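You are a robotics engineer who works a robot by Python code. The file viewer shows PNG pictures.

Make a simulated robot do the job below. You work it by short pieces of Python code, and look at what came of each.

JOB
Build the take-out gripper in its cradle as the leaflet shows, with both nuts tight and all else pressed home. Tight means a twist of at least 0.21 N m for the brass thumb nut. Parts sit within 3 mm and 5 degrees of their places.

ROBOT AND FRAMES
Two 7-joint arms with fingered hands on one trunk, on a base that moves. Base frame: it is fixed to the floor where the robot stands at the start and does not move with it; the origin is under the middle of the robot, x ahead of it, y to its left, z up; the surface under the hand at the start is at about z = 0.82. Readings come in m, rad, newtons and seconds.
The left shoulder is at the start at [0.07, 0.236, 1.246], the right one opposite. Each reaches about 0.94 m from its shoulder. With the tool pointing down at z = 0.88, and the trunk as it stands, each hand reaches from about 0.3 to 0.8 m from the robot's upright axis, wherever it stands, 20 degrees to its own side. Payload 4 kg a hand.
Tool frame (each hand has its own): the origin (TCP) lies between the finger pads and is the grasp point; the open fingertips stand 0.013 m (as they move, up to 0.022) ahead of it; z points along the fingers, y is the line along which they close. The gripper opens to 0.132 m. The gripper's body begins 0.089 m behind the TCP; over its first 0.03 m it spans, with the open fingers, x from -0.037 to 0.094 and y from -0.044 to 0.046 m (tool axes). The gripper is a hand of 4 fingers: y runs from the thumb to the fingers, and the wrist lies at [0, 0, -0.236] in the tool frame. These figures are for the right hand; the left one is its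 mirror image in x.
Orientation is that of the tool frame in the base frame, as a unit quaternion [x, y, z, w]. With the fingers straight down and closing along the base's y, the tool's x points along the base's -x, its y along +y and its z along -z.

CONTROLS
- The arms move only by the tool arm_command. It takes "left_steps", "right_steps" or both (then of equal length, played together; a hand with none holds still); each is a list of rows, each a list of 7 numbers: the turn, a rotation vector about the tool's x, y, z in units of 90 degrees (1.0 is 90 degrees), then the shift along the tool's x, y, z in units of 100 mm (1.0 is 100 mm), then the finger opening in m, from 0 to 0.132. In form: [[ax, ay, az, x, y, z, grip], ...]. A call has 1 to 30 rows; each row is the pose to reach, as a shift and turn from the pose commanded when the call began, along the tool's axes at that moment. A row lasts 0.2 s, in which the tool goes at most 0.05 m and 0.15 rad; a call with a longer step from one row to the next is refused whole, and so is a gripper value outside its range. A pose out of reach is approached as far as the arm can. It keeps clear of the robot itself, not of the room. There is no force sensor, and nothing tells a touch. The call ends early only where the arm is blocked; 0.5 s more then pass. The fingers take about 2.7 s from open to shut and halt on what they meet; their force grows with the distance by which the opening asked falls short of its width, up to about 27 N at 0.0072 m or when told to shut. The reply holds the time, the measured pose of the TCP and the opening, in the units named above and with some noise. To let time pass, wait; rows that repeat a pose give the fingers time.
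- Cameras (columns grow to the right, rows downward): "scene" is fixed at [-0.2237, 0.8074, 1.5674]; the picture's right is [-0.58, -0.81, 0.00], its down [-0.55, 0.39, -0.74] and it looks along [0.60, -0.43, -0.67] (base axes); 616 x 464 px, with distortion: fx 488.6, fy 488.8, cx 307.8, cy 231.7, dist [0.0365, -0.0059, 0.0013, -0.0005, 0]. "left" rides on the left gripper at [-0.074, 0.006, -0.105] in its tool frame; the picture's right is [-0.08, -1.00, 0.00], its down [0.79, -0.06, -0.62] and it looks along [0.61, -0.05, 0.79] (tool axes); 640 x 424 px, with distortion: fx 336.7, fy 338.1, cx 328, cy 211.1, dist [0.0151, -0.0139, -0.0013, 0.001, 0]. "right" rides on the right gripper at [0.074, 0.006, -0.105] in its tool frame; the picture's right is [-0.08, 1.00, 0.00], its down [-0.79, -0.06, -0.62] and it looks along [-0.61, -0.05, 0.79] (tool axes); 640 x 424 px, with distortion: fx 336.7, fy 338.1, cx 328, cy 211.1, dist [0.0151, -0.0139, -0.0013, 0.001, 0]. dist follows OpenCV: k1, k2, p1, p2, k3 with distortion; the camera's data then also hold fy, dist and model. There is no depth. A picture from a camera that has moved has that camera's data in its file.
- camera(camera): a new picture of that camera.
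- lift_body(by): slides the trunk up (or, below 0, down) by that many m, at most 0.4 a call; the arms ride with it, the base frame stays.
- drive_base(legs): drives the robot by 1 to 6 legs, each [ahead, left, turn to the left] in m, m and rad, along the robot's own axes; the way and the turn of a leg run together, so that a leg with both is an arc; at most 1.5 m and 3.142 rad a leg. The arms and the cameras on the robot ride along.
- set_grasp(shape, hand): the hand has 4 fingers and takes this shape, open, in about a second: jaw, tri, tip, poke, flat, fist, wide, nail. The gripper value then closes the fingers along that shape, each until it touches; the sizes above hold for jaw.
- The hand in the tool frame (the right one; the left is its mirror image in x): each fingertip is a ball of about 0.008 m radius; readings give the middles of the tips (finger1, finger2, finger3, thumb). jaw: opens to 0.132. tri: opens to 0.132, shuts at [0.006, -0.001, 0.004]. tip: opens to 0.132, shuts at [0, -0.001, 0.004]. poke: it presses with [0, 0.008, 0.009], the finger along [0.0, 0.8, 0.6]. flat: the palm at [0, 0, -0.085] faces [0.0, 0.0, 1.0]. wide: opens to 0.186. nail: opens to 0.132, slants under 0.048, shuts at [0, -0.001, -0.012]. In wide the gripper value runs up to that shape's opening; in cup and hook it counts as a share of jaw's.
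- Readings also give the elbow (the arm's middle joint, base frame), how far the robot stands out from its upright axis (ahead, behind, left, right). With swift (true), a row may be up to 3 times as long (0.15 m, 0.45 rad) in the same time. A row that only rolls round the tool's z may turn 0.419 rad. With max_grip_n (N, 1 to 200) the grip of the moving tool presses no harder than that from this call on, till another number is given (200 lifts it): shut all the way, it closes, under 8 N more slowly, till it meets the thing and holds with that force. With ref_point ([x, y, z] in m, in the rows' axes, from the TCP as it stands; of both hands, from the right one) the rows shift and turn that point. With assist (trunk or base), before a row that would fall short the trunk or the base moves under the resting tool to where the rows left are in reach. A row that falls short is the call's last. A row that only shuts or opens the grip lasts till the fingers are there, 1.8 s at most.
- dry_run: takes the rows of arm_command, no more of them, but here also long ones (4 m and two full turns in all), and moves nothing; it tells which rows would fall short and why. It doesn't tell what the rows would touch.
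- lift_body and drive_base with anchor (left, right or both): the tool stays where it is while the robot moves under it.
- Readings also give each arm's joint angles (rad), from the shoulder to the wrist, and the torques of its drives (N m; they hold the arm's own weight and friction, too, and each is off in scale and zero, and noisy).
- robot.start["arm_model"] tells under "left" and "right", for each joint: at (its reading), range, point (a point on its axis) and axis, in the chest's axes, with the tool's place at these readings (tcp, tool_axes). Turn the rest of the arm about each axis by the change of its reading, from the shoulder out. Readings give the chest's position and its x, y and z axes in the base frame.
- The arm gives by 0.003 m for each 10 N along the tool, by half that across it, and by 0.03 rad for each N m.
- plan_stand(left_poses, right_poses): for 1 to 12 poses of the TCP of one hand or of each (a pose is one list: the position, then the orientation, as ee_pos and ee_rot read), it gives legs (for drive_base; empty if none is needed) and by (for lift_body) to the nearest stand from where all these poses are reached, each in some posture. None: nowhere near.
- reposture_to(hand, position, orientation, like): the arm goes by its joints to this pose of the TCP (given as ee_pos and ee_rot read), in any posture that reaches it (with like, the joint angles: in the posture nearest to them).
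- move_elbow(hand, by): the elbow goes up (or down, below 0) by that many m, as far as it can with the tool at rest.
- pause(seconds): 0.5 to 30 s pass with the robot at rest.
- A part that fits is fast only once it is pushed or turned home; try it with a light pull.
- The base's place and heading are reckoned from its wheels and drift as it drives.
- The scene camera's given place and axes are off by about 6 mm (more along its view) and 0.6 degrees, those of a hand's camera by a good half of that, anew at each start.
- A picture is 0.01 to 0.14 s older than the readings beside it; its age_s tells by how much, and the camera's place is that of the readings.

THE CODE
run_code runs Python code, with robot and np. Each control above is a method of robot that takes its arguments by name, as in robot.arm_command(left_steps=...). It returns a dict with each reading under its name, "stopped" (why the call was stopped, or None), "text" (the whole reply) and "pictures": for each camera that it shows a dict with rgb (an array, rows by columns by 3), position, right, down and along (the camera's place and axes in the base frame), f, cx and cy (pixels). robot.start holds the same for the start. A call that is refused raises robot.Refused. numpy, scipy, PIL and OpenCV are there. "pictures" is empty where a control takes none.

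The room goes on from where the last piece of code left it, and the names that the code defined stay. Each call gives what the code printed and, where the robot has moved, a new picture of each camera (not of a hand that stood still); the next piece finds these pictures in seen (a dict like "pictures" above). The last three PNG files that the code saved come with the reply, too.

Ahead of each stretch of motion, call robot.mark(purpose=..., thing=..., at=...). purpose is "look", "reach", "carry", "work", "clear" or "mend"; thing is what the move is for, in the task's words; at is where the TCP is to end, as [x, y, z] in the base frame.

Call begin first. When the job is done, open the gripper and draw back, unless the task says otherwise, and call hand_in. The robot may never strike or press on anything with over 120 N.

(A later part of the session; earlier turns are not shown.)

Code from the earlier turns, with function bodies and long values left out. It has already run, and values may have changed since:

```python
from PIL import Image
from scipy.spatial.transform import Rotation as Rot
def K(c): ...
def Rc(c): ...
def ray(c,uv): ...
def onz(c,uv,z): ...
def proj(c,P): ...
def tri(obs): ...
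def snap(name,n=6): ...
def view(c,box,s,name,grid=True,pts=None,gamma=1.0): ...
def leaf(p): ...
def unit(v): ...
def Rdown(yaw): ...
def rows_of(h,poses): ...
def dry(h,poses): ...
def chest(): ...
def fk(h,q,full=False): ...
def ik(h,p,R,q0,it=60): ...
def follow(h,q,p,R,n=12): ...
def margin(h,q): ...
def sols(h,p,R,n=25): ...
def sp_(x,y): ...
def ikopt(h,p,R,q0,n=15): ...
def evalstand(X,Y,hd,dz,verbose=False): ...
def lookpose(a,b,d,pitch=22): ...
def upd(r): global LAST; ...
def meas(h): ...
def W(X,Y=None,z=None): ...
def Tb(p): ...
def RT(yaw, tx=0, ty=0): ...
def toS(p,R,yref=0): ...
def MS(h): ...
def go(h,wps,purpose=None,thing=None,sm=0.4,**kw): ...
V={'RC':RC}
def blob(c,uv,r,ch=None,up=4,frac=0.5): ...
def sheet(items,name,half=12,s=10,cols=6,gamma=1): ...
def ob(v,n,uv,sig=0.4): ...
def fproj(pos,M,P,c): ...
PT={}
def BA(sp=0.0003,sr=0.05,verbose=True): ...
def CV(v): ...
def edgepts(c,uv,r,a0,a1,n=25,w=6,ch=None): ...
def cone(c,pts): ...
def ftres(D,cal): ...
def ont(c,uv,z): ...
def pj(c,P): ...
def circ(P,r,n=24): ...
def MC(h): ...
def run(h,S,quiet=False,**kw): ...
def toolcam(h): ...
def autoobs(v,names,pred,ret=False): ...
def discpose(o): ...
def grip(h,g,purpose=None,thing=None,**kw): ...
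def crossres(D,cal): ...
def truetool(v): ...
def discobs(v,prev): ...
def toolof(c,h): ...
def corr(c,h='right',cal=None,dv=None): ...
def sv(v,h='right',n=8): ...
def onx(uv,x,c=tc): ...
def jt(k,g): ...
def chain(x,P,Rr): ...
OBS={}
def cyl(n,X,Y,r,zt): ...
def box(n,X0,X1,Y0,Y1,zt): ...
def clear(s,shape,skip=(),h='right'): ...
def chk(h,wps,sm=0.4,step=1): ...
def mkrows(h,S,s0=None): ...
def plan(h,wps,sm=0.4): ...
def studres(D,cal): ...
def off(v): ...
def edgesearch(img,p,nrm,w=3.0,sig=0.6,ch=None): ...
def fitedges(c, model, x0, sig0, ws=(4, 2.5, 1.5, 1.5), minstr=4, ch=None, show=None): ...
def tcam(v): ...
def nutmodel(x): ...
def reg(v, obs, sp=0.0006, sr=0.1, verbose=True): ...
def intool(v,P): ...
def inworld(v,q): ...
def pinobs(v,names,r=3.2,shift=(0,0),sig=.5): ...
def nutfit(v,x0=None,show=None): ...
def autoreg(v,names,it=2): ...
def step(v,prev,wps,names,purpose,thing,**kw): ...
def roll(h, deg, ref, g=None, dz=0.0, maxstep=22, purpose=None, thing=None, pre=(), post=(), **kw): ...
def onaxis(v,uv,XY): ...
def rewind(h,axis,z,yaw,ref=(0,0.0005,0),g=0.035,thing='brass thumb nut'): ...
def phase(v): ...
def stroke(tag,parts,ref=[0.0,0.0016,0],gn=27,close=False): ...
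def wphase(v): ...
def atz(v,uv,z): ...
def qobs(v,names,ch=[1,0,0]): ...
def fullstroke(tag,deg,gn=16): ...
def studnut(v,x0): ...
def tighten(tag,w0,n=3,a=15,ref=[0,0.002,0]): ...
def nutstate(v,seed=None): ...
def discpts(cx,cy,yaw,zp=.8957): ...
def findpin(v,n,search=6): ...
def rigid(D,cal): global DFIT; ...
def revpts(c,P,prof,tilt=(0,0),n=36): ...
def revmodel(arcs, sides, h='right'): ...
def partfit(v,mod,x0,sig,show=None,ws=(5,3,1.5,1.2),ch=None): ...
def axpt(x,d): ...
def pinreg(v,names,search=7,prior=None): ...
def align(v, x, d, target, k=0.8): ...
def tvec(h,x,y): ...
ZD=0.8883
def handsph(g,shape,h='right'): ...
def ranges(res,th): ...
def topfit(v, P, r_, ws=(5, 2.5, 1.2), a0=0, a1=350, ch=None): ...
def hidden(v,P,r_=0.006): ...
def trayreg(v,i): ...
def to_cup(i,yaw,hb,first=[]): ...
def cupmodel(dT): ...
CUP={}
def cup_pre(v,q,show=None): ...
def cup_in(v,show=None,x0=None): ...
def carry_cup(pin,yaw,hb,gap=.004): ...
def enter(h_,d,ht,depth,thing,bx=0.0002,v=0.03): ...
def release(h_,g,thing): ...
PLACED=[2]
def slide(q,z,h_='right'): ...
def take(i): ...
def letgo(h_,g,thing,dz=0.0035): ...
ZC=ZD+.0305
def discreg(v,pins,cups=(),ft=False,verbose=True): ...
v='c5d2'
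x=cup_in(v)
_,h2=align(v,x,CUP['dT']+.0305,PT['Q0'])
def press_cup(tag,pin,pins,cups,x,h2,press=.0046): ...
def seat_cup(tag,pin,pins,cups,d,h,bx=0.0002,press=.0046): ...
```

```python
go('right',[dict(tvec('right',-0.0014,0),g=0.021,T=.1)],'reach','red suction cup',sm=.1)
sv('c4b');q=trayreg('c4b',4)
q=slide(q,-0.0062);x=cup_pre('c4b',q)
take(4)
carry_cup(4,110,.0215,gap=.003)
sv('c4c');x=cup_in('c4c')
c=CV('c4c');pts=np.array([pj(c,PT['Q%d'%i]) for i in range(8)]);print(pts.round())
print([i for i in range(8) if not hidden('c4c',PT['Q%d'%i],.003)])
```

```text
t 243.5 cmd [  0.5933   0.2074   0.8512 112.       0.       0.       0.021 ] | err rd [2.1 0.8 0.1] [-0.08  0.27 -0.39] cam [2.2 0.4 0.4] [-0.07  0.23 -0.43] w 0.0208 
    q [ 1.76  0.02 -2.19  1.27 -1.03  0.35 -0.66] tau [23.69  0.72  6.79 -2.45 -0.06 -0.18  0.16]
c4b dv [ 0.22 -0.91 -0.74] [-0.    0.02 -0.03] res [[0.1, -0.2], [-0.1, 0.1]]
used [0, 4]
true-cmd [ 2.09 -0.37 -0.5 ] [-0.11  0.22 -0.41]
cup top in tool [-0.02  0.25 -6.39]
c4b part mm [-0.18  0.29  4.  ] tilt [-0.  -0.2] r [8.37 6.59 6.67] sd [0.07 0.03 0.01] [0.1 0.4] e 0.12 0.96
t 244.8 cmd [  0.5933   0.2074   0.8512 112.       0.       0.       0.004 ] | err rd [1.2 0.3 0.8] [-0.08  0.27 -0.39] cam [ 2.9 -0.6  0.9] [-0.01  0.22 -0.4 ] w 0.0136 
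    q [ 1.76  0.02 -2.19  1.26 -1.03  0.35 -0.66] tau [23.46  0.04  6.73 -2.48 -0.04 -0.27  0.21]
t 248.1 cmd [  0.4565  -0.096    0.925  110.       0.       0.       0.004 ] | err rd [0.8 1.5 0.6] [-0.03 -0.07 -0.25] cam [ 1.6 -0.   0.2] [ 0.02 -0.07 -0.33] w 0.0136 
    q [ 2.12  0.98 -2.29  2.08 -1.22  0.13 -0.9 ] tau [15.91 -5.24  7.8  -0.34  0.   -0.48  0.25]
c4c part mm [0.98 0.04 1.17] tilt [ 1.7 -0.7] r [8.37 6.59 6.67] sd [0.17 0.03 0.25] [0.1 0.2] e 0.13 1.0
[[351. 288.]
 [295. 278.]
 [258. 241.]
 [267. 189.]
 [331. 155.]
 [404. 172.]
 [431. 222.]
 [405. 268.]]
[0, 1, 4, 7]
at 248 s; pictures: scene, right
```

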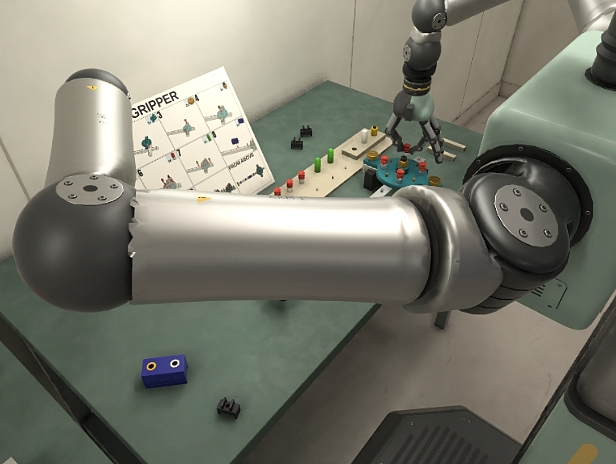

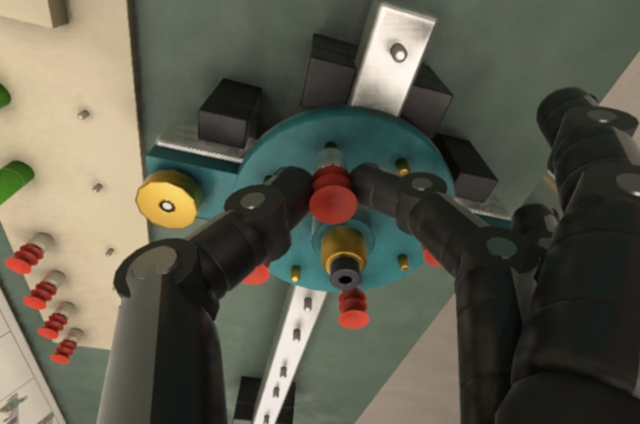

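```python
CUP['x0'][5:]=[.00845,.00683,.00681]
x=cup_in('c4c')
discreg('c4c',[1,7],[0])
d,h=align('c4c',x,CUP['dT']+.0305,PT['Q4']);print(d,h)
view(V['c4c'],[260,100,440,300],5,'a.png',gamma=.7,pts=[pj(CV('c4c'),PT['Q4']),pj(CV('c4c'),np.r_[PT['Q4'][:2],ZD]),pj(CV('c4c'),np.r_[PT['Q5'][:2],ZD]),pj(CV('c4c'),PT['FT'])])
```

```text
c4c part mm [ 0.15 -0.01  2.25] tilt [ 1.7 -0.8] r [8.45 6.83 6.81] sd [0.17 0.03 0.25] [0.1 0.2] e 0.11 1.0
cup 0 0.1 1.0 8.52
c4c dv [-0.3  -0.13  0.24] [-0.02  0.03 -0.02] res [[-0.0, -0.5], [0.2, 0.5], [-0.1, 0.0]]
true-cmd [0.86 0.7  0.65] [-0.02 -0.1  -0.3 ]
tip [ 0.4579 -0.0951  0.9031] miss [-0.06 -0.01 -6.28] delta [0.34 0.31 0.01] [ 0.   -1.01 -0.82]
{'dX': np.float64(0.00033739302084495604), 'dY': np.float64(0.000312019070351513), 'dtx': np.float64(-1.0148600581416463), 'dty': np.float64(-0.8161446975867865)} 0.006276235194114355
at 248 s; pictures: a.png
```

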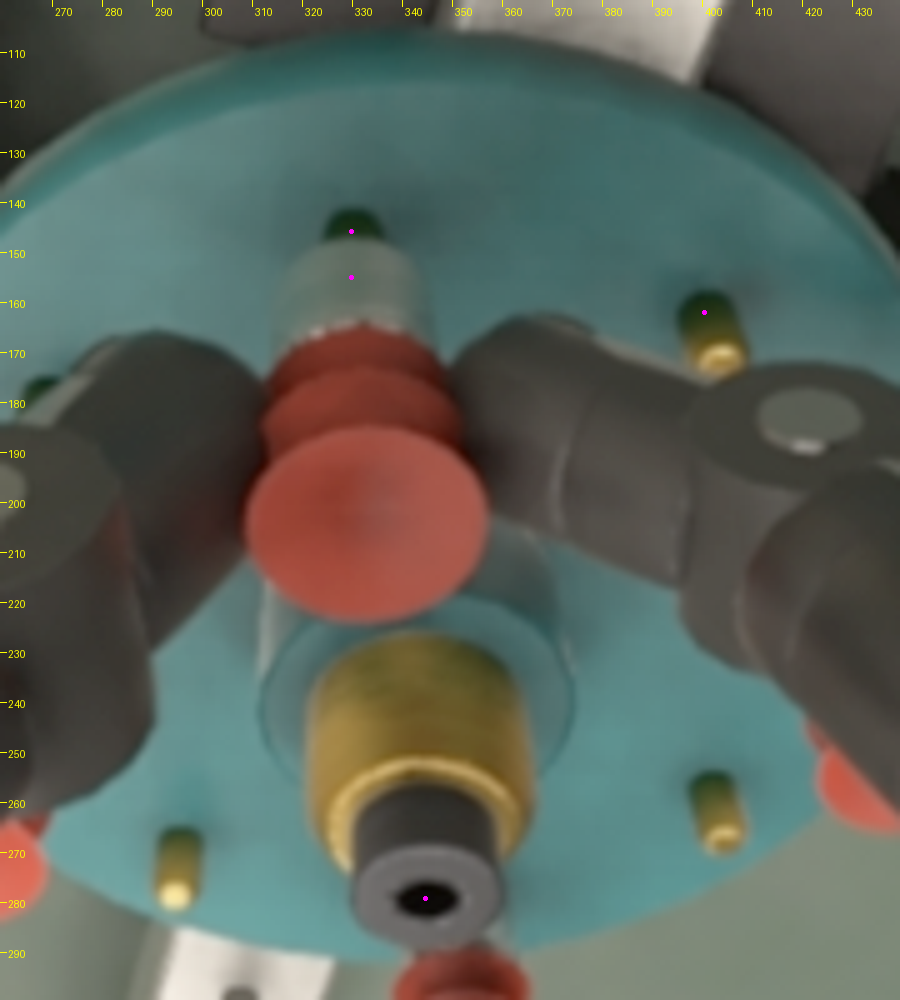

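```python
seat_cup('c4',4,[1,7],[0],d,h,bx=0.0002)
```

```text
t 249.4 cmd [  0.4569  -0.0959   0.9145 110.      -1.0149  -0.8161   0.004 ] | err rd [0.4 0.6 2.4] [-0.03  0.24 -0.03] cam [ 1.6 -0.6  1. ] [0.04 0.2  0.08] w 0.0136 
    q [ 2.08  0.97 -2.28  2.06 -1.22  0.12 -0.9 ] tau [16.23 -4.62  8.66 -0.55 -0.03 -0.64  0.15]
cup 0 0.1 1.0 8.54
c4d dv [ 0.28 -0.09 -0.27] [-0.02  0.02 -0.03] res [[0.0, -0.5], [0.1, 0.4], [-0.4, 0.1]]
true-cmd [ 1.25 -0.16  1.4 ] [-0.02  0.2   0.01]
c4d part mm [0.08 0.09 2.2 ] tilt [ 1.4 -2.6] r [8.45 6.83 6.81] sd [0.17 0.04 0.25] [0.2 0.2] e 0.16 0.96
tip [ 0.458  -0.0954  0.8934] miss [-0.13  0.33  3.4 ] delta [-0.25  0.99  0.01] [-0.01  0.3  -1.68]
t 250.6 cmd [  0.4569  -0.0959   0.9043 110.      -1.0149  -0.8161   0.004 ] | err rd [0.4 0.9 6.4] [-0.03  0.4  -0.02] cam [ 0.3 -0.1  4.8] [ 0.07  0.21 -0.1 ] w 0.014 
    q [ 2.06  0.97 -2.28  2.05 -1.21  0.11 -0.9 ] tau [11.42 -4.6   5.85 -0.4   0.56 -0.58  0.17]
cup 0 0.1 1.0 8.53
c4e dv [0.82 0.53 0.17] [-0.02  0.02 -0.04] res [[-0.1, -0.5], [0.1, 0.4], [-0.3, 0.1]]
true-cmd [1.24 0.67 5.78] [-0.02  0.28 -0.07]
c4e part mm [0.41 0.6  0.72] tilt [ 0.7 -0.8] r [8.45 6.83 6.81] sd [0.17 0.03 0.24] [0.2 0.2] e 0.11 0.92
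tip [ 0.4576 -0.0958  0.8891] miss [0.21 0.67 7.73] delta [0.11 0.7  0.  ] [-0.    0.27 -0.08]
bottom over disc mm 0.77 load mm 5.2
at 251 s; pictures: scene, right, a.png
```

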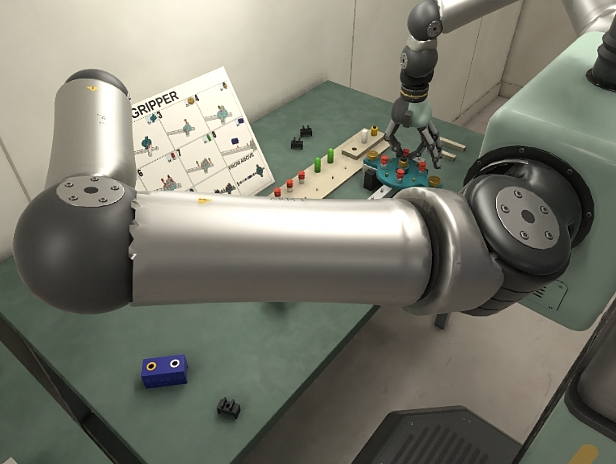

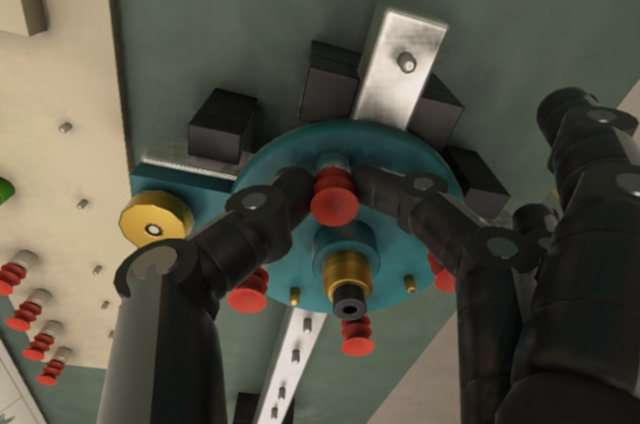

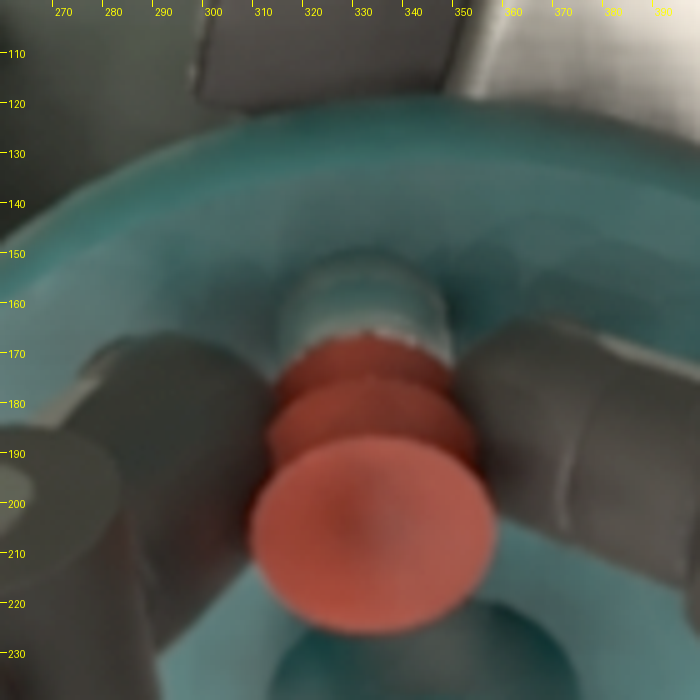

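```python
def cupz(v,i):
    P=np.r_[PT['Q%d'%i][:2],ZC];uv,e,ok,xx=topfit(v,P,.00845);z,miss=onaxis(v,uv,P);print(v,'Q',i,'top',round(z,4),'off',round(miss*1e3,2),'e',round(e,2),round(ok,2))
for v,i in [('c7e',2),('c7f',2),('c6e',6),('c5e',0),('c4e',4),('c5e',2),('c4e',0),('c4e',2),('c6e',2)]: cupz(v,i)
cyl('on4',PT['Q4'][0],PT['Q4'][1],.0085,.919)
for pin in (7,5,3,1):
    p=PT['Q%d'%pin]
    for hb in (.0185,.0215,):
      for g in (.021,.023):
        res=[(y,clear(np.r_[p[:2],ZD+hb+.004-.0035,y,0,0,g],'tip',skip=['pin%d'%pin])[0]) for y in range(-100,222,3)]
        print(pin,hb,g,ranges(res,1.0))
```

```text
c7e Q 2 top 0.9187 off 0.26 e 0.15 1.0
c7f Q 2 top 0.9185 off 0.26 e 0.1 1.0
c6e Q 6 top 0.9185 off 0.07 e 0.1 1.0
c5e Q 0 top 0.9185 off 0.02 e 0.1 1.0
c4e Q 4 top 0.9187 off 0.27 e 0.09 1.0
c5e Q 2 top 0.9185 off 0.04 e 0.11 1.0
c4e Q 0 top 0.9188 off 0.14 e 0.1 1.0
c4e Q 2 top 0.9186 off 0.17 e 0.08 0.97
c6e Q 2 top 0.9184 off 0.17 e 0.11 1.0
7 0.0185 0.021 ['38..41(41:1)', '98..98(98:2)']
7 0.0185 0.023 ['38..41(38:1)', '98..98(98:1)']
7 0.0215 0.021 ['38..44(41:3)', '95..98(98:2)']
7 0.0215 0.023 ['38..44(41:2)', '95..98(98:2)']
5 0.0185 0.021 ['131..131(131:1)', '188..188(188:2)']
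5 0.0185 0.023 ['131..131(131:1)', '188..188(188:2)']
5 0.0215 0.021 ['128..134(131:3)', '185..188(188:2)']
5 0.0215 0.023 ['128..134(131:2)', '185..188(188:2)']
3 0.0185 0.021 ['218..221(221:1)']
3 0.0185 0.023 ['218..221(218:1)']
3 0.0215 0.021 ['-85..-82(-85:2)', '218..221(221:3)']
3 0.0215 0.023 ['-85..-82(-82:2)', '218..221(221:2)']
1 0.0185 0.021 ['-52..-49(-49:1)', '8..8(8:2)']
1 0.0185 0.023 ['-52..-49(-52:1)', '8..8(8:2)']
1 0.0215 0.021 ['-52..-46(-49:3)', '5..8(8:2)']
1 0.0215 0.023 ['-52..-46(-49:2)', '5..8(8:2)']
at 251 s; pictures: none, as the robot has not moved
```

```python
print({k:np.round(v[1:],4).tolist() for k,v in OBS.items() if k in('hub','fitB','fitT','nutF','nutN','on2')})
p=PT['Q7']
for zt in (.9098,.913,.916):
    print(zt,[(y,)+tuple(map(lambda a:a if isinstance(a,str) else float(a),clear(np.r_[p[:2],zt,y,0,0,.021],'tip',skip=['pin7']))) for y in range(-100,222,8)])
view(V['c4a'],[140,100,380,240],5,'a.png',gamma=.7)
```

```text
{'hub': [0.4397, -0.0539, 0.016, 0.9046], 'nutF': [0.5243, -0.0533, 0.014, 0.904], 'nutN': [0.3545, -0.0562, 0.014, 0.904], 'fitB': [0.4397, -0.0539, 0.011, 0.921], 'fitT': [0.4397, -0.0539, 0.007, 0.929], 'on2': [0.4808, -0.0357, 0.0083, 0.919]}
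0.9098 [(-100, -7.7, 'fitB'), (-92, -3.9, 'fitB'), (-84, 0.5, 'fitB'), (-76, -9.3, 'on2'), (-68, -9.8, 'on2'), (-60, -8.0, 'on0'), (-52, -10.9, 'on0'), (-44, -12.1, 'on0'), (-36, -10.9, 'on0'), (-28, -8.4, 'on0'), (-20, -4.9, 'on6'), (-12, -7.7, 'on6'), (-4, -9.5, 'on6'), (4, -9.8, 'on6'), (12, -8.4, 'on6'), (20, -5.9, 'on6'), (28, -2.8, 'on6'), (36, 0.6, 'on6'), (44, 1.1, 'fitT'), (52, -2.9, 'fitT'), (60, -5.7, 'fitT'), (68, -6.7, 'fitT'), (76, -6.0, 'fitT'), (84, -3.5, 'fitT'), (92, 0.3, 'fitT'), (100, 1.3, 'on0'), (108, -2.1, 'on0'), (116, -5.3, 'on0'), (124, -8.0, 'on0'), (132, -9.6, 'on0'), (140, -9.7, 'on0'), (148, -8.2, 'on0'), (156, -5.5, 'on0'), (164, -7.5, 'on6'), (172, -10.9, 'on6'), (180, -12.1, 'on6'), (188, -11.0, 'on6'), (196, -8.9, 'on6'), (204, -8.4, 'on4'), (212, -11.3, 'on4'), (220, -1.1, 'on4')]
0.913 [(-100, -7.6, 'on2'), (-92, -3.5, 'fitB'), (-84, 0.8, 'fitB'), (-76, -9.3, 'on2'), (-68, -9.8, 'on2'), (-60, -7.2, 'on0'), (-52, -9.9, 'on0'), (-44, -9.9, 'on0'), (-36, -9.9, 'on0'), (-28, -7.4, 'on0'), (-20, -4.1, 'on6'), (-12, -6.6, 'on6'), (-4, -8.2, 'on6'), (4, -8.4, 'on6'), (12, -7.2, 'on6'), (20, -5.0, 'on6'), (28, -2.1, 'on6'), (36, 1.0, 'on6'), (44, 2.4, 'fitB'), (52, -0.9, 'fitT'), (60, -3.1, 'fitT'), (68, -4.1, 'fitT'), (76, -3.4, 'fitT'), (84, -1.5, 'fitT'), (92, 1.8, 'fitT'), (100, 1.7, 'on0'), (108, -1.5, 'on0'), (116, -4.4, 'on0'), (124, -6.9, 'on0'), (132, -8.3, 'on0'), (140, -8.4, 'on0'), (148, -7.0, 'on0'), (156, -4.7, 'on0'), (164, -6.8, 'on6'), (172, -9.9, 'on6'), (180, -9.9, 'on6'), (188, -9.9, 'on6'), (196, -7.8, 'on6'), (204, -8.2, 'on4'), (212, -11.3, 'on4'), (220, -1.1, 'on4')]
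0.916 [(-100, -7.6, 'on2'), (-92, -1.8, 'fitB'), (-84, 1.3, 'on2'), (-76, -9.3, 'on2'), (-68, -9.8, 'on2'), (-60, -6.0, 'on0'), (-52, -8.1, 'on0'), (-44, -9.1, 'on0'), (-36, -8.2, 'on0'), (-28, -6.2, 'on0'), (-20, -3.4, 'on6'), (-12, -5.5, 'on6'), (-4, -6.9, 'on6'), (4, -7.1, 'on6'), (12, -6.0, 'on6'), (20, -4.2, 'on6'), (28, -1.6, 'on6'), (36, 1.5, 'on6'), (44, 3.3, 'fitB'), (52, 0.7, 'fitT'), (60, -1.4, 'fitT'), (68, -2.2, 'fitT'), (76, -1.7, 'fitT'), (84, 0.2, 'fitT'), (92, 2.8, 'fitB'), (100, 2.1, 'on0'), (108, -1.0, 'on0'), (116, -3.7, 'on0'), (124, -5.8, 'on0'), (132, -6.9, 'on0'), (140, -7.0, 'on0'), (148, -5.9, 'on0'), (156, -3.9, 'on0'), (164, -5.7, 'on6'), (172, -7.8, 'on6'), (180, -9.1, 'on6'), (188, -8.4, 'on6'), (196, -6.5, 'on6'), (204, -8.1, 'on4'), (212, -11.3, 'on4'), (220, -1.1, 'on4')]
at 251 s; pictures: a.png
```

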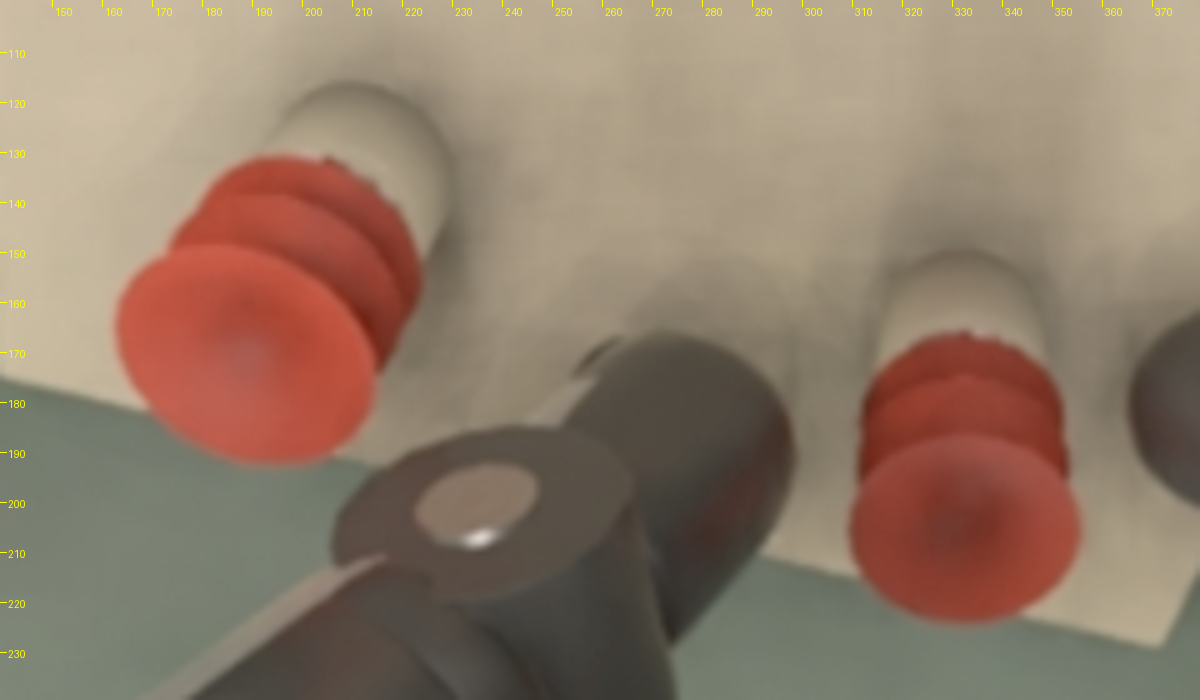

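```python
a=view(V['c5e'],[300,205,460,424],4.5,None,gamma=1);b=view(V['c4e'],[240,300,350,424],5,None);c_=view(V['c6e'],[370,260,470,350],6,None);d_=view(V['c7c'],[470,80,550,150],6,None)
im=Image.new('RGB',(1900,1100));im.paste(a,(0,0));im.paste(b,(730,0));im.paste(c_,(1290,0));im.paste(d_,(730,630));im.save('a.png')
```

```text
at 251 s; pictures: a.png
```

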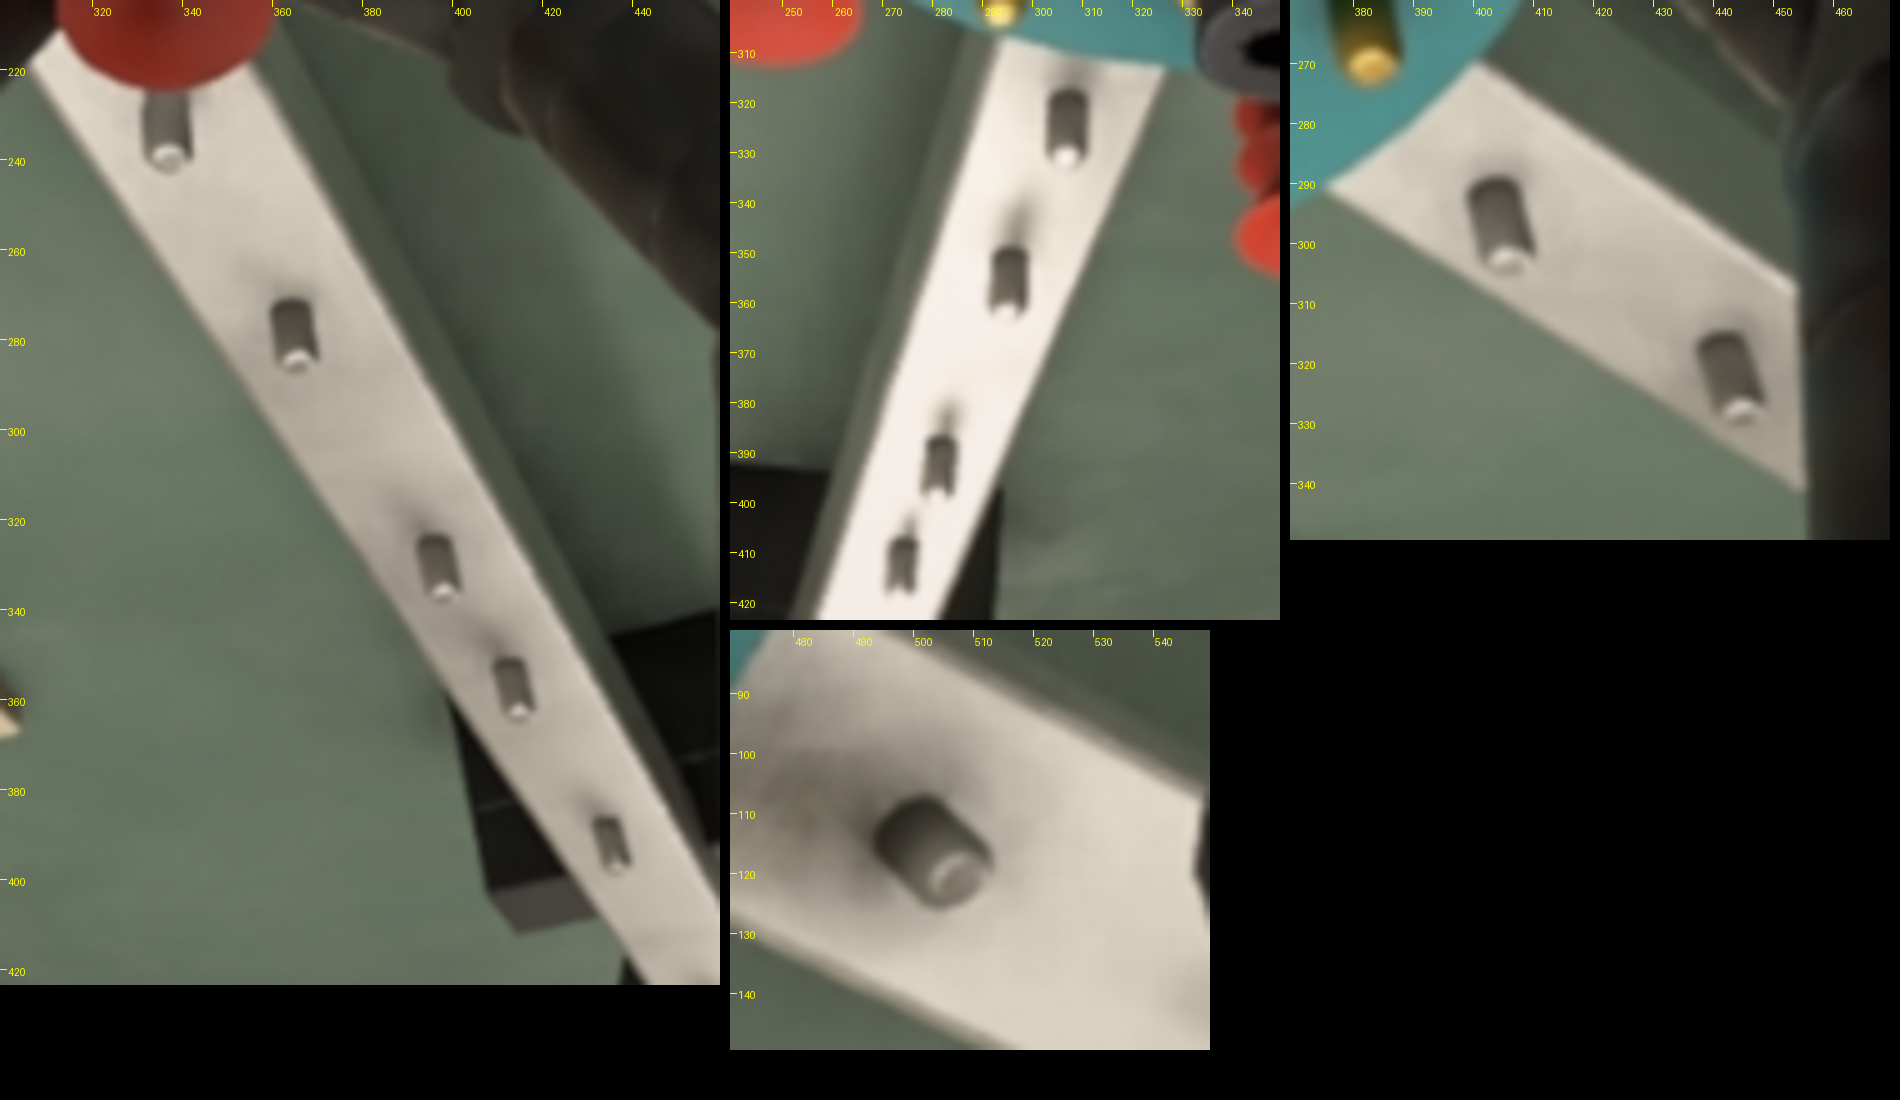

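```python
o6=[('c5e',(336.7,239.2)),('c4e',(306.9,330.8)),('c6e',(405.4,302.6)),('c7c',(506.8,120.4))]
o5=[('c5e',(365.2,284.4)),('c4e',(295.0,362.0)),('c6e',(444.4,327.6))]
o4=[('c5e',(397.6,335.9)),('c4e',(280.9,398.8))]
o3=[('c5e',(414.3,362.8)),('c4e',(273.6,418.5))]
for n,o in (('peg6',o6),('peg5',o5),('peg4',o4),('peg3',o3)):
    P,r=tri([(CV(v),np.array(uv)) for v,uv in o]);PT[n]=Tb(P);print(n,PT[n].round(4),[a.tolist() for a in r])
for n,uv in (('peg4',(397.6,335.9)),('peg3',(414.3,362.8)),('peg2',(436.2,397.2))): print(n,ont(CV('c5e'),np.array(uv),PT['peg6'][2]).round(4))
print(PT['peg7b'])
for i in (1,3,5,7): cyl('on%d'%i,PT['Q%d'%i][0],PT['Q%d'%i][1],.0085,.919)
for n in ('peg6','peg7b'):
    p=PT[n];print(n,ranges([(y,clear(np.r_[p[:2],.877+.026,y,0,0,.026],'tip')[0]) for y in range(-100,222,4)],3))
for n in ('g1','g2'):
    p=PT[n];print(n,ranges([(y,clear(np.r_[p[:2],.826+.029,y,0,0,.026],'tip',skip=[n]+['cup%d'%i for i in range(8)])[0]) for y in range(-100,222,4)],3))
for i in (1,3,5,7): OBS.pop('on%d'%i)
for i,sk in ((3,[]),(2,[3]),(1,[3,2]),(0,[3,2,1])):
    p=PT['cup%d'%i];print(i,ranges([(y,clear(np.r_[p[:2],.8505,y,0,0,.026],'tip',skip=['cup%d'%j for j in sk+[i]])[0]) for y in range(-100,222,4)],4))
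```

```text
peg6 [0.4386 0.0305 0.8852] [[0.1, -0.2], [0.0, -0.2], [0.0, 0.2], [0.1, 0.0]]
peg5 [0.438  0.0706 0.8851] [[0.3, 0.1], [0.1, -0.4], [-0.1, 0.4]]
peg4 [0.4371 0.1299 0.8855] [[-0.0, 0.3], [0.1, -0.2]]
peg3 [0.4365 0.1689 0.8859] [[-0.0, 0.0], [0.0, -0.0]]
peg4 [0.4371 0.1302 0.8852]
peg3 [0.4367 0.1703 0.8852]
peg2 [0.4355 0.2353 0.8852]
[ 0.4412 -0.1387  0.8849]
peg6 ['-100..-52(-92:13)', '52..116(88:13)']
peg7b ['-100..-64(-92:12)', '68..128(88:13)']
g1 ['-100..164(-92:42)', '196..220(220:15)']
g2 ['-100..-16(-92:41)', '16..64(52:25)', '204..220(220:17)']
3 ['-100..-92(-100:15)', '32..144(88:32)', '216..220(220:10)']
2 ['32..156(64:23)', '208..220(220:10)']
1 ['32..152(64:22)']
0 ['-20..200(12:45)']
at 251 s; pictures: none, as the robot has not moved
```

```python
PT['peg4']=np.array([.4371,.1302,.8852]);PT['peg3']=np.array([.4366,.1702,.8852]);PT['peg2']=np.array([.4355,.2353,.8852])
def bestyaw(pin,y0):
    p=PT['Q%d'%pin];res=[]
    for y in np.arange(y0-7,y0+8):
        res.append((y,min(clear(np.r_[p[:2],z,y,0,0,g],'tip',skip=['pin%d'%pin])[0] for z,g in ((.9098,.015),(.9105,.022),(.915,.022),(.92,.022),(.926,.022)))))
    print(pin,[(int(a),float(b)) for a,b in res]);return max(res,key=lambda a:a[1])[0]
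for pin,y0 in ((5,131),(7,41),(7,97),(1,7),(1,-49),(3,-83)): bestyaw(pin,y0)
letgo('right',0.025,'red suction cup',dz=.005);PLACED.append(4)
O0=np.array([.0016,.0005,.0003])
to_cup(3,116,.0215,first=[dict(z=0.94,v=0.12),dict(z=0.952,dX=0.012,dY=0.008)])
sv('c3a');q=trayreg('c3a',3)
```

```text
5 [(124, -0.5), (125, -0.1), (126, 0.3), (127, 0.8), (128, 1.2), (129, 1.7), (130, 2.1), (131, 2.4), (132, 2.2), (133, 1.9), (134, 1.3), (135, 0.8), (136, 0.3), (137, -0.2), (138, -0.7)]
7 [(34, -0.3), (35, 0.1), (36, 0.5), (37, 1.0), (38, 1.4), (39, 1.9), (40, 2.3), (41, 2.4), (42, 2.2), (43, 1.9), (44, 1.3), (45, 0.8), (46, 0.3), (47, -0.2), (48, -0.7)]
7 [(90, -0.6), (91, -0.1), (92, 0.5), (93, 1.0), (94, 1.5), (95, 2.0), (96, 2.3), (97, 2.5), (98, 2.1), (99, 1.7), (100, 1.2), (101, 0.8), (102, 0.4), (103, -0.1), (104, -0.5)]
1 [(0, -0.6), (1, -0.1), (2, 0.5), (3, 1.0), (4, 1.5), (5, 2.0), (6, 2.3), (7, 2.5), (8, 2.1), (9, 1.7), (10, 1.2), (11, 0.8), (12, 0.4), (13, -0.1), (14, -0.5)]
1 [(-56, -0.3), (-55, 0.1), (-54, 0.5), (-53, 1.0), (-52, 1.4), (-51, 1.9), (-50, 2.3), (-49, 2.4), (-48, 2.2), (-47, 1.9), (-46, 1.3), (-45, 0.8), (-44, 0.3), (-43, -0.2), (-42, -0.7)]
3 [(-90, -0.6), (-89, -0.1), (-88, 0.5), (-87, 1.0), (-86, 1.5), (-85, 2.0), (-84, 2.3), (-83, 2.4), (-82, 1.9), (-81, 1.5), (-80, 1.0), (-79, 0.6), (-78, 0.2), (-77, -0.3), (-76, -0.7)]
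t 252.3 cmd [  0.4569  -0.0959   0.9093 110.      -1.0149  -0.8161   0.025 ] | err rd [0.3 0.7 1.4] [-0.03  0.24 -0.03] cam [ 0.2 -0.3 -0.1] [ 0.09  0.14 -0.07] w 0.024 
    q [ 2.06  0.97 -2.28  2.06 -1.21  0.11 -0.9 ] tau [16.48 -4.93  8.36 -0.07 -0.07 -0.33  0.15]
t 255.3 cmd [  0.6455   0.0731   0.8512 116.       0.       0.       0.026 ] | err rd [1.5 1.6 0.5] [-0.18  0.21 -0.47] cam [ 2.5  0.5 -0. ] [-0.11  0.15 -0.49] w 0.0254 
    q [ 1.72  0.25 -2.18  1.17 -1.09  0.34 -1.05] tau [25.17  0.07  7.22 -2.05 -0.13 -0.37  0.15]
c3a dv [-0.2   0.05 -0.34] [-0.   -0.    0.11] res [[0.5, 0.4], [0.2, -0.4], [-0.4, -0.1], [-0.1, 0.1]]
used [0, 1, 2, 3]
true-cmd [ 1.81  1.13 -0.12] [-0.04  0.18 -0.48]
cup top in tool [ 0.53  0.47 -5.87]
at 255 s; pictures: scene, right
```

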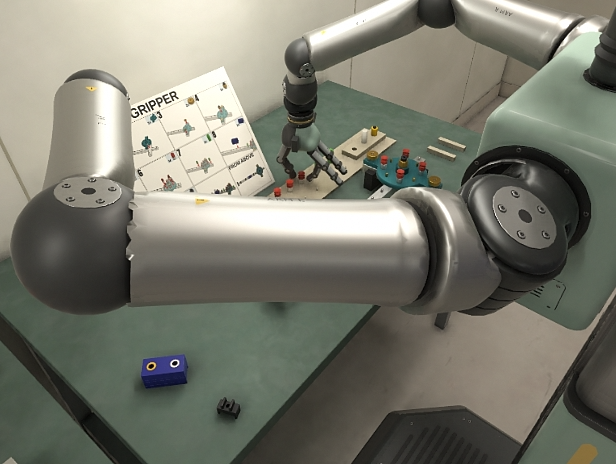

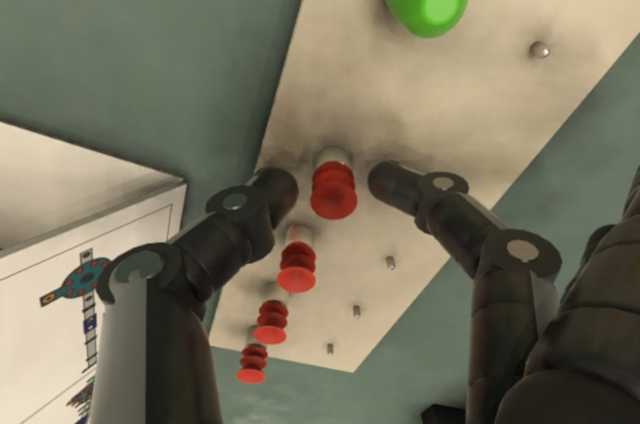

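```python
def pre2(v,q):
    q=slide(q,0.5*(q[2]-0.0062));dT=q[2]-.004;m=cupmodel(dT)
    x=partfit(v,m,[q[0],q[1],.004,0,0,.00845,.00683,.00681],[.001,.001,1e-5,.003,.003,1e-6,1e-6,1e-6],ws=(3,2,1.2));CUP.update(dT=dT,m=m,x0=x);return x
pre2('c3a',q);take(3)
O0=np.array([.0011,.0006,.0005])
carry_cup(5,131.3,.0215,gap=.003)
sv('c3c');x=cup_in('c3c')
c=CV('c3c');pts=np.array([pj(c,PT['Q%d'%i]) for i in range(8)]);print(pts.round())
print([i for i in range(8) if not hidden('c3c',PT['Q%d'%i],.003)],[i for i in PLACED if not hidden('c3c',np.r_[PT['Q%d'%i][:2],ZC],.008)])
```

```text
c3a part mm [0.59 0.49 4.  ] tilt [ 0.  -0.5] r [8.45 6.83 6.81] sd [0.04 0.04 0.01] [0.1 0.2] e 0.2 0.96
t 256.4 cmd [  0.6455   0.0731   0.8512 116.       0.       0.       0.004 ] | err rd [1.5 1.5 0.6] [-0.18  0.21 -0.47] cam [ 2.4  0.4 -0. ] [-0.13  0.12 -0.49] w 0.0124 
    q [ 1.72  0.25 -2.18  1.17 -1.09  0.34 -1.05] tau [24.56 -0.82  6.73 -2.16  0.06 -0.43  0.14]
t 259.5 cmd [  0.4223  -0.0965   0.9248 131.3      0.       0.       0.004 ] | err rd [1.2 0.6 1.3] [-0.02  0.04 -0.16] cam [1.7 0.2 0.5] [-0.1  -0.03 -0.21] w 0.0125 
    q [ 2.14  1.06 -2.29  2.2  -1.25  0.09 -1.22] tau [14.55 -5.8   7.93 -0.23 -0.05 -0.43  0.12]
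c3c part mm [ 1.43 -0.    2.83] tilt [ 1.8 -0.9] r [8.45 6.83 6.81] sd [0.17 0.03 0.25] [0.1 0.2] e 0.11 0.98
[[245. 263.]
 [185. 237.]
 [154. 182.]
 [181. 124.]
 [262. 111.]
 [331. 155.]
 [342. 216.]
 [305. 256.]]
[2, 3, 4, 5, 6, 7] [2, 6, 4]
at 260 s; pictures: scene, right
```

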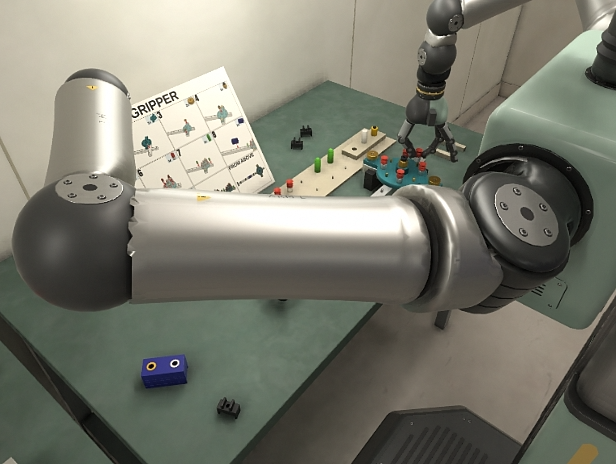

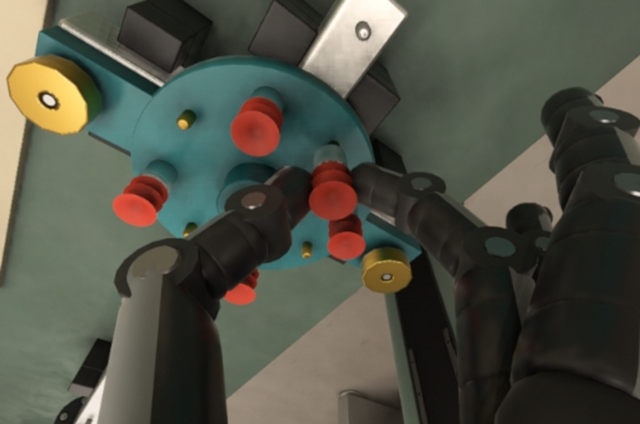

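```python
ZC=.9186
discreg('c3c',[3,7],[2,4,6])
def fine(v,x,pin,k=0.8,g=.022):
    # best small yaw change for the final pose with the actual in-hand offset
    p,R=truetool(v);ax=R.apply(Rot.from_rotvec([x[3],x[4],0]).apply([0,0,1]));R2=Rot.from_rotvec(np.cross(ax,[0,0,-1])*k)*R;q=axpt(x,CUP['dT']+.0305);out=[]
    for dy in range(-5,6):
        R3=Rot.from_rotvec([0,0,np.radians(dy)])*R2;p3=W(np.r_[PT['Q%d'%pin][:2],ZD])-R3.apply(q);s=toS(p3,R3,V[v]['cmd'][3])
        c_=min((clear(np.r_[s[:2],s[2]+dz,s[3:6],g_],'tip',skip=['pin%d'%pin]) for dz,g_ in((-.0015,.015),(0,g),(.006,g),(.012,g))),key=lambda a:a[0]);out.append((dy,float(c_[0]),c_[1]))
    print(out);return max(out,key=lambda a:a[1])[0]
d,h=align('c3c',x,CUP['dT']+.0305,PT['Q5']);print(d,h)
fine('c3c',x,5);fine('c3c',x,5,k=0.4)
```

```text
cup 2 0.09 1.0 8.55
cup 4 0.09 0.97 8.55
cup 6 0.09 1.0 8.62
c3c dv [0.34 0.59 0.56] [0.01 0.04 0.  ] res [[0.2, -0.1], [0.3, 0.6], [-0.1, -0.1], [-0.4, -0.1], [-0.4, -0.3]]
true-cmd [1.94 0.85 1.46] [-0.06 -0.03 -0.17]
tip [ 0.4254 -0.0961  0.903 ] miss [-2.04  0.21 -6.14] delta [-1.81  0.77 -0.01] [ 0.   -0.57 -1.4 ]
{'dX': np.float64(-0.0018061670643444439), 'dY': np.float64(0.0007737908277362926), 'dtx': np.float64(-0.5725122951824878), 'dty': np.float64(-1.3971448106759325)} 0.006143820721827731
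[(-5, 2.0, 'on4'), (-4, 2.4, 'on4'), (-3, 2.3, 'hub'), (-2, 2.0, 'fitB'), (-1, 1.6, 'fitB'), (0, 1.2, 'fitT'), (1, 0.7, 'fitT'), (2, 0.1, 'fitT'), (3, -0.4, 'fitT'), (4, -0.9, 'fitT'), (5, -1.4, 'fitT')]
[(-5, 1.9, 'on4'), (-4, 2.3, 'on4'), (-3, 2.6, 'hub'), (-2, 2.4, 'hub'), (-1, 2.0, 'fitB'), (0, 1.7, 'fitT'), (1, 1.2, 'fitT'), (2, 0.7, 'fitT'), (3, 0.2, 'fitT'), (4, -0.3, 'fitT'), (5, -0.8, 'fitT')]
at 260 s; pictures: none, as the robot has not moved
```

```python
d,h=align('c3c',x,CUP['dT']+.0305,PT['Q5'],k=.6);d['dyaw']=-3;d['w']=20
seat_cup('c3',5,[3,7],[2,4,6],d,h,bx=0.0002,press=.0042)
```

```text
tip [ 0.4254 -0.0961  0.903 ] miss [-2.04  0.21 -6.14] delta [-1.86  0.63 -0.  ] [ 0.   -0.43 -1.05]
t 260.7 cmd [  0.4206  -0.096    0.9145 128.3     -0.4294  -1.0479   0.004 ] | err rd [0.7 1.8 0.6] [ 0.08  0.12 -0.26] cam [1.2 0.6 0.6] [-0.01  0.07 -0.19] w 0.0125 
    q [ 2.11  1.04 -2.29  2.2  -1.24  0.06 -1.16] tau [14.1  -6.26  7.55 -0.56 -0.16 -0.29  0.2 ]
cup 2 0.09 1.0 8.56
cup 4 0.08 1.0 8.53
cup 6 0.1 1.0 8.57
c3d dv [0.67 0.02 0.36] [ 0.01  0.04 -0.01] res [[0.2, -0.2], [0.2, 0.5], [-0.2, -0.0], [-0.4, -0.2], [-0.3, -0.2]]
true-cmd [1.61 1.06 0.98] [ 0.03  0.06 -0.21]
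c3d part mm [0.87 0.07 3.36] tilt [ 1.4 -1.7] r [8.45 6.83 6.81] sd [0.18 0.04 0.25] [0.2 0.2] e 0.18 0.94
tip [ 0.4225 -0.0954  0.8916] miss [ 0.87 -0.48  5.21] delta [ 0.76 -0.17 -0.01] [-0.01  0.25 -0.74]
t 262.0 cmd [  0.4206  -0.096    0.9065 128.3     -0.4294  -1.0479   0.004 ] | err rd [1.8 1.  4.5] [ 0.08  0.22 -0.32] cam [2.1 1.2 4.1] [ 0.07  0.17 -0.27] w 0.0125 
    q [ 2.09  1.04 -2.29  2.19 -1.23  0.05 -1.16] tau [11.84 -4.21  5.69  1.05 -0.13 -0.1   0.16]
cup 2 0.15 0.93 8.49
cup 4 0.1 1.0 8.51
cup 6 0.02 1.0 8.56
c3e dv [-0.15 -0.07  0.1 ] [0.   0.02 0.02] res [[0.2, -0.1], [0.3, 0.2], [-0.1, 0.2], [-0.4, -0.1], [-0.3, -0.2]]
true-cmd [1.79 1.09 4.43] [ 0.1   0.17 -0.29]
c3e part mm [ 1.82 -0.18  1.58] tilt [ 1.1 -1.1] r [8.45 6.83 6.81] sd [0.16 0.03 0.24] [0.1 0.2] e 0.11 0.96
tip [ 0.4236 -0.0962  0.8889] miss [-0.18  0.32  7.96] delta [-0.21  0.37 -0.  ] [-0.    0.08 -0.13]
bottom over disc mm 0.54 load mm 3.8
at 262 s; pictures: scene, right, a.png
```

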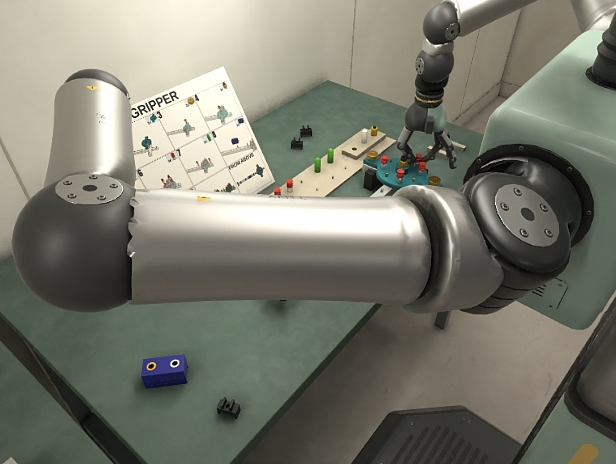

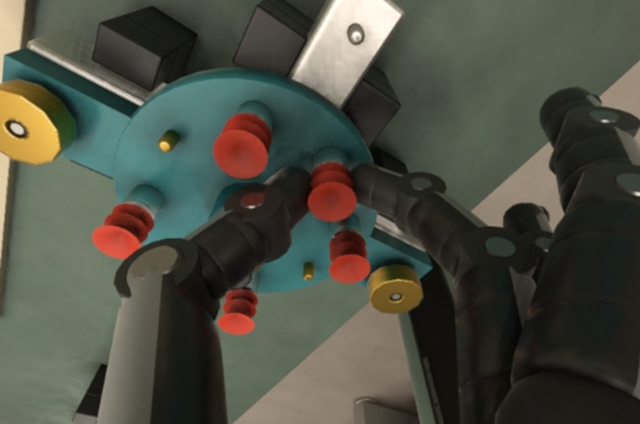

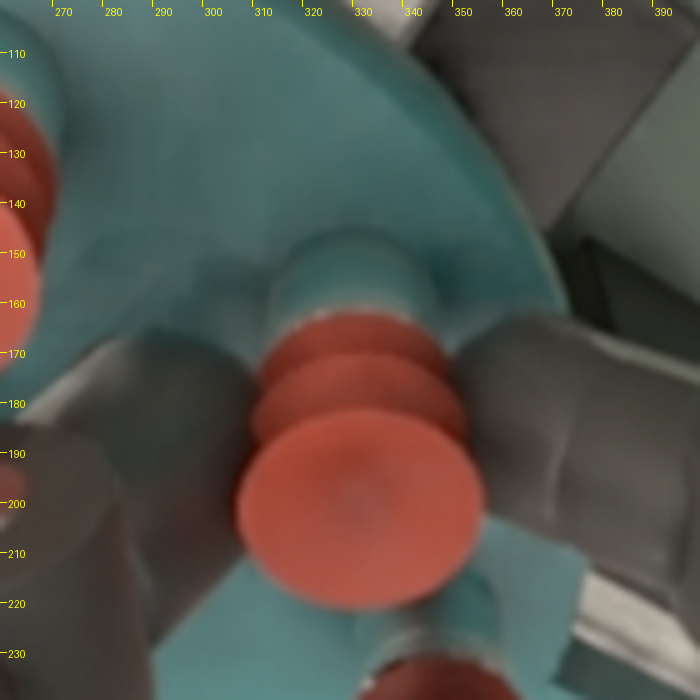

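```python
for i in (5,4,6,2,0): cupz('c3e',i)
```

```text
c3e Q 5 top 0.9187 off 0.06 e 0.1 1.0
c3e Q 4 top 0.9186 off 0.12 e 0.1 1.0
c3e Q 6 top 0.9187 off 0.11 e 0.02 1.0
c3e Q 2 top 0.9185 off 0.0 e 0.14 0.93
c3e Q 0 top 0.9187 off 0.03 e 0.09 1.0
at 262 s; pictures: none, as the robot has not moved
```

```python
letgo('right',0.022,'red suction cup',dz=.004);PLACED.append(5);cyl('on5',PT['Q5'][0],PT['Q5'][1],.0085,.919)
O0=np.array([.0016,.0011,.0001])
to_cup(2,80,.0215,first=[dict(z=0.942,v=0.1),dict(z=0.953,dX=0.008,dY=0.008)])
sv('c2a');q=trayreg('c2a',2)
```

```text
t 263.7 cmd [  0.4206  -0.096    0.9105 128.3     -0.4294  -1.0479   0.022 ] | err rd [-0.5  1.   1. ] [ 0.08  0.06 -0.35] cam [ 1.6 -0.6  1.5] [-0.01  0.03 -0.25] w 0.0227 
    q [ 2.09  1.04 -2.29  2.19 -1.23  0.05 -1.16] tau [15.38 -6.1   8.21  0.37 -0.12 -0.27  0.22]
t 267.1 cmd [ 0.6449  0.1174  0.8514 80.      0.      0.      0.026 ] | err rd [2.  1.2 0.9] [ 0.11 -0.03 -0.16] cam [ 1.8  1.  -0.9] [ 0.07 -0.05 -0.2 ] w 0.0263 
    q [ 1.69  0.17 -2.12  1.1  -1.14  0.33 -0.41] tau [25.98 -0.04  7.5  -1.94  0.01 -0.4   0.23]
c2a dv [-0.25 -0.41 -0.29] [-0.   -0.    0.08] res [[0.4, 0.1], [0.0, -0.5], [-0.3, 0.2]]
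used [0, 1, 2]
true-cmd [ 1.58  0.78 -0.27] [ 0.17 -0.04 -0.18]
cup top in tool [-0.31  0.03 -5.6 ]
at 267 s; pictures: scene, right
```

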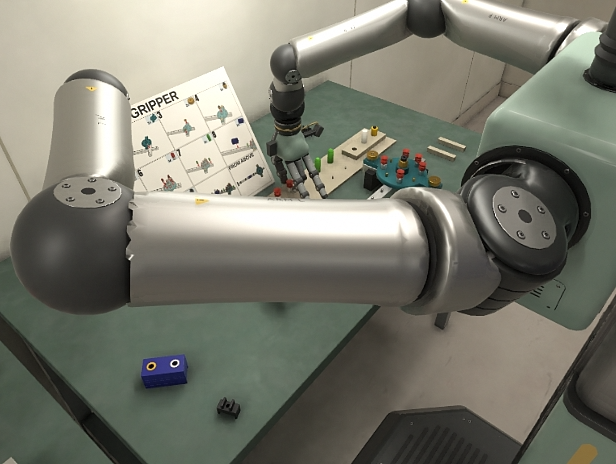

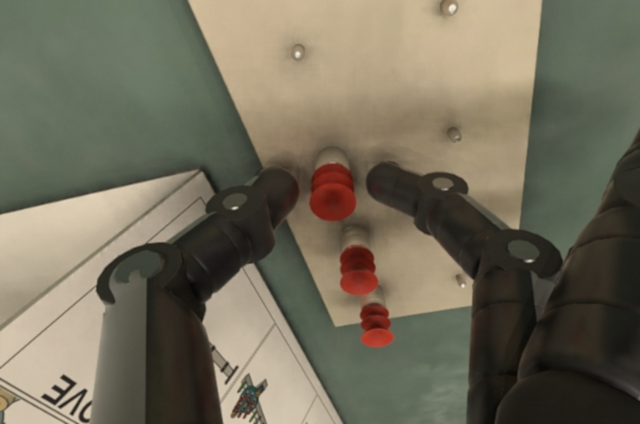

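```python
pre2('c2a',q);take(2)
O0=np.array([.0012,.0005,.0006])
carry_cup(7,40,.0215,gap=.003)
def overpin(v,pin):
    sv(v);x=cup_in(v)
    pins=[i for i in range(8) if i not in PLACED and i!=pin and not hidden(v,PT['Q%d'%i],.003)];cups=[i for i in PLACED if not hidden(v,np.r_[PT['Q%d'%i][:2],ZC],.008)]
    print(pins,cups);return x,pins,cups
x,pins,cups=overpin('c2c',7)
```

```text
c2a part mm [-0.11  0.15  4.  ] tilt [ 0.1 -0.1] r [8.45 6.83 6.81] sd [0.04 0.04 0.01] [0.1 0.1] e 0.25 1.0
t 268.6 cmd [ 0.6449  0.1174  0.8514 80.      0.      0.      0.004 ] | err rd [2.2 1.3 1.1] [ 0.11 -0.03 -0.16] cam [ 2.   1.  -0.7] [ 0.07 -0.04 -0.2 ] w 0.0143 
    q [ 1.69  0.17 -2.12  1.1  -1.14  0.33 -0.41] tau [25.2  -0.22  6.84 -2.08  0.02 -0.39  0.24]
t 271.8 cmd [ 0.3965 -0.0381  0.9247 40.      0.      0.      0.004 ] | err rd [ 0.  -0.1  0.9] [ 0.28 -0.31 -0.19] cam [-0.4 -0.9 -1.5] [ 0.15 -0.29 -0.08] w 0.0143 
    q [ 2.04  0.96 -2.15  2.32 -1.26  0.07  0.6 ] tau [15.07 -5.    7.62 -0.54  0.03 -0.47  0.17]
c2c part mm [0.21 0.66 2.78] tilt [ 2.6 -0.5] r [8.45 6.83 6.81] sd [0.18 0.03 0.28] [0.1 0.2] e 0.12 1.0
[1] [6, 0, 5]
at 272 s; pictures: scene, right
```

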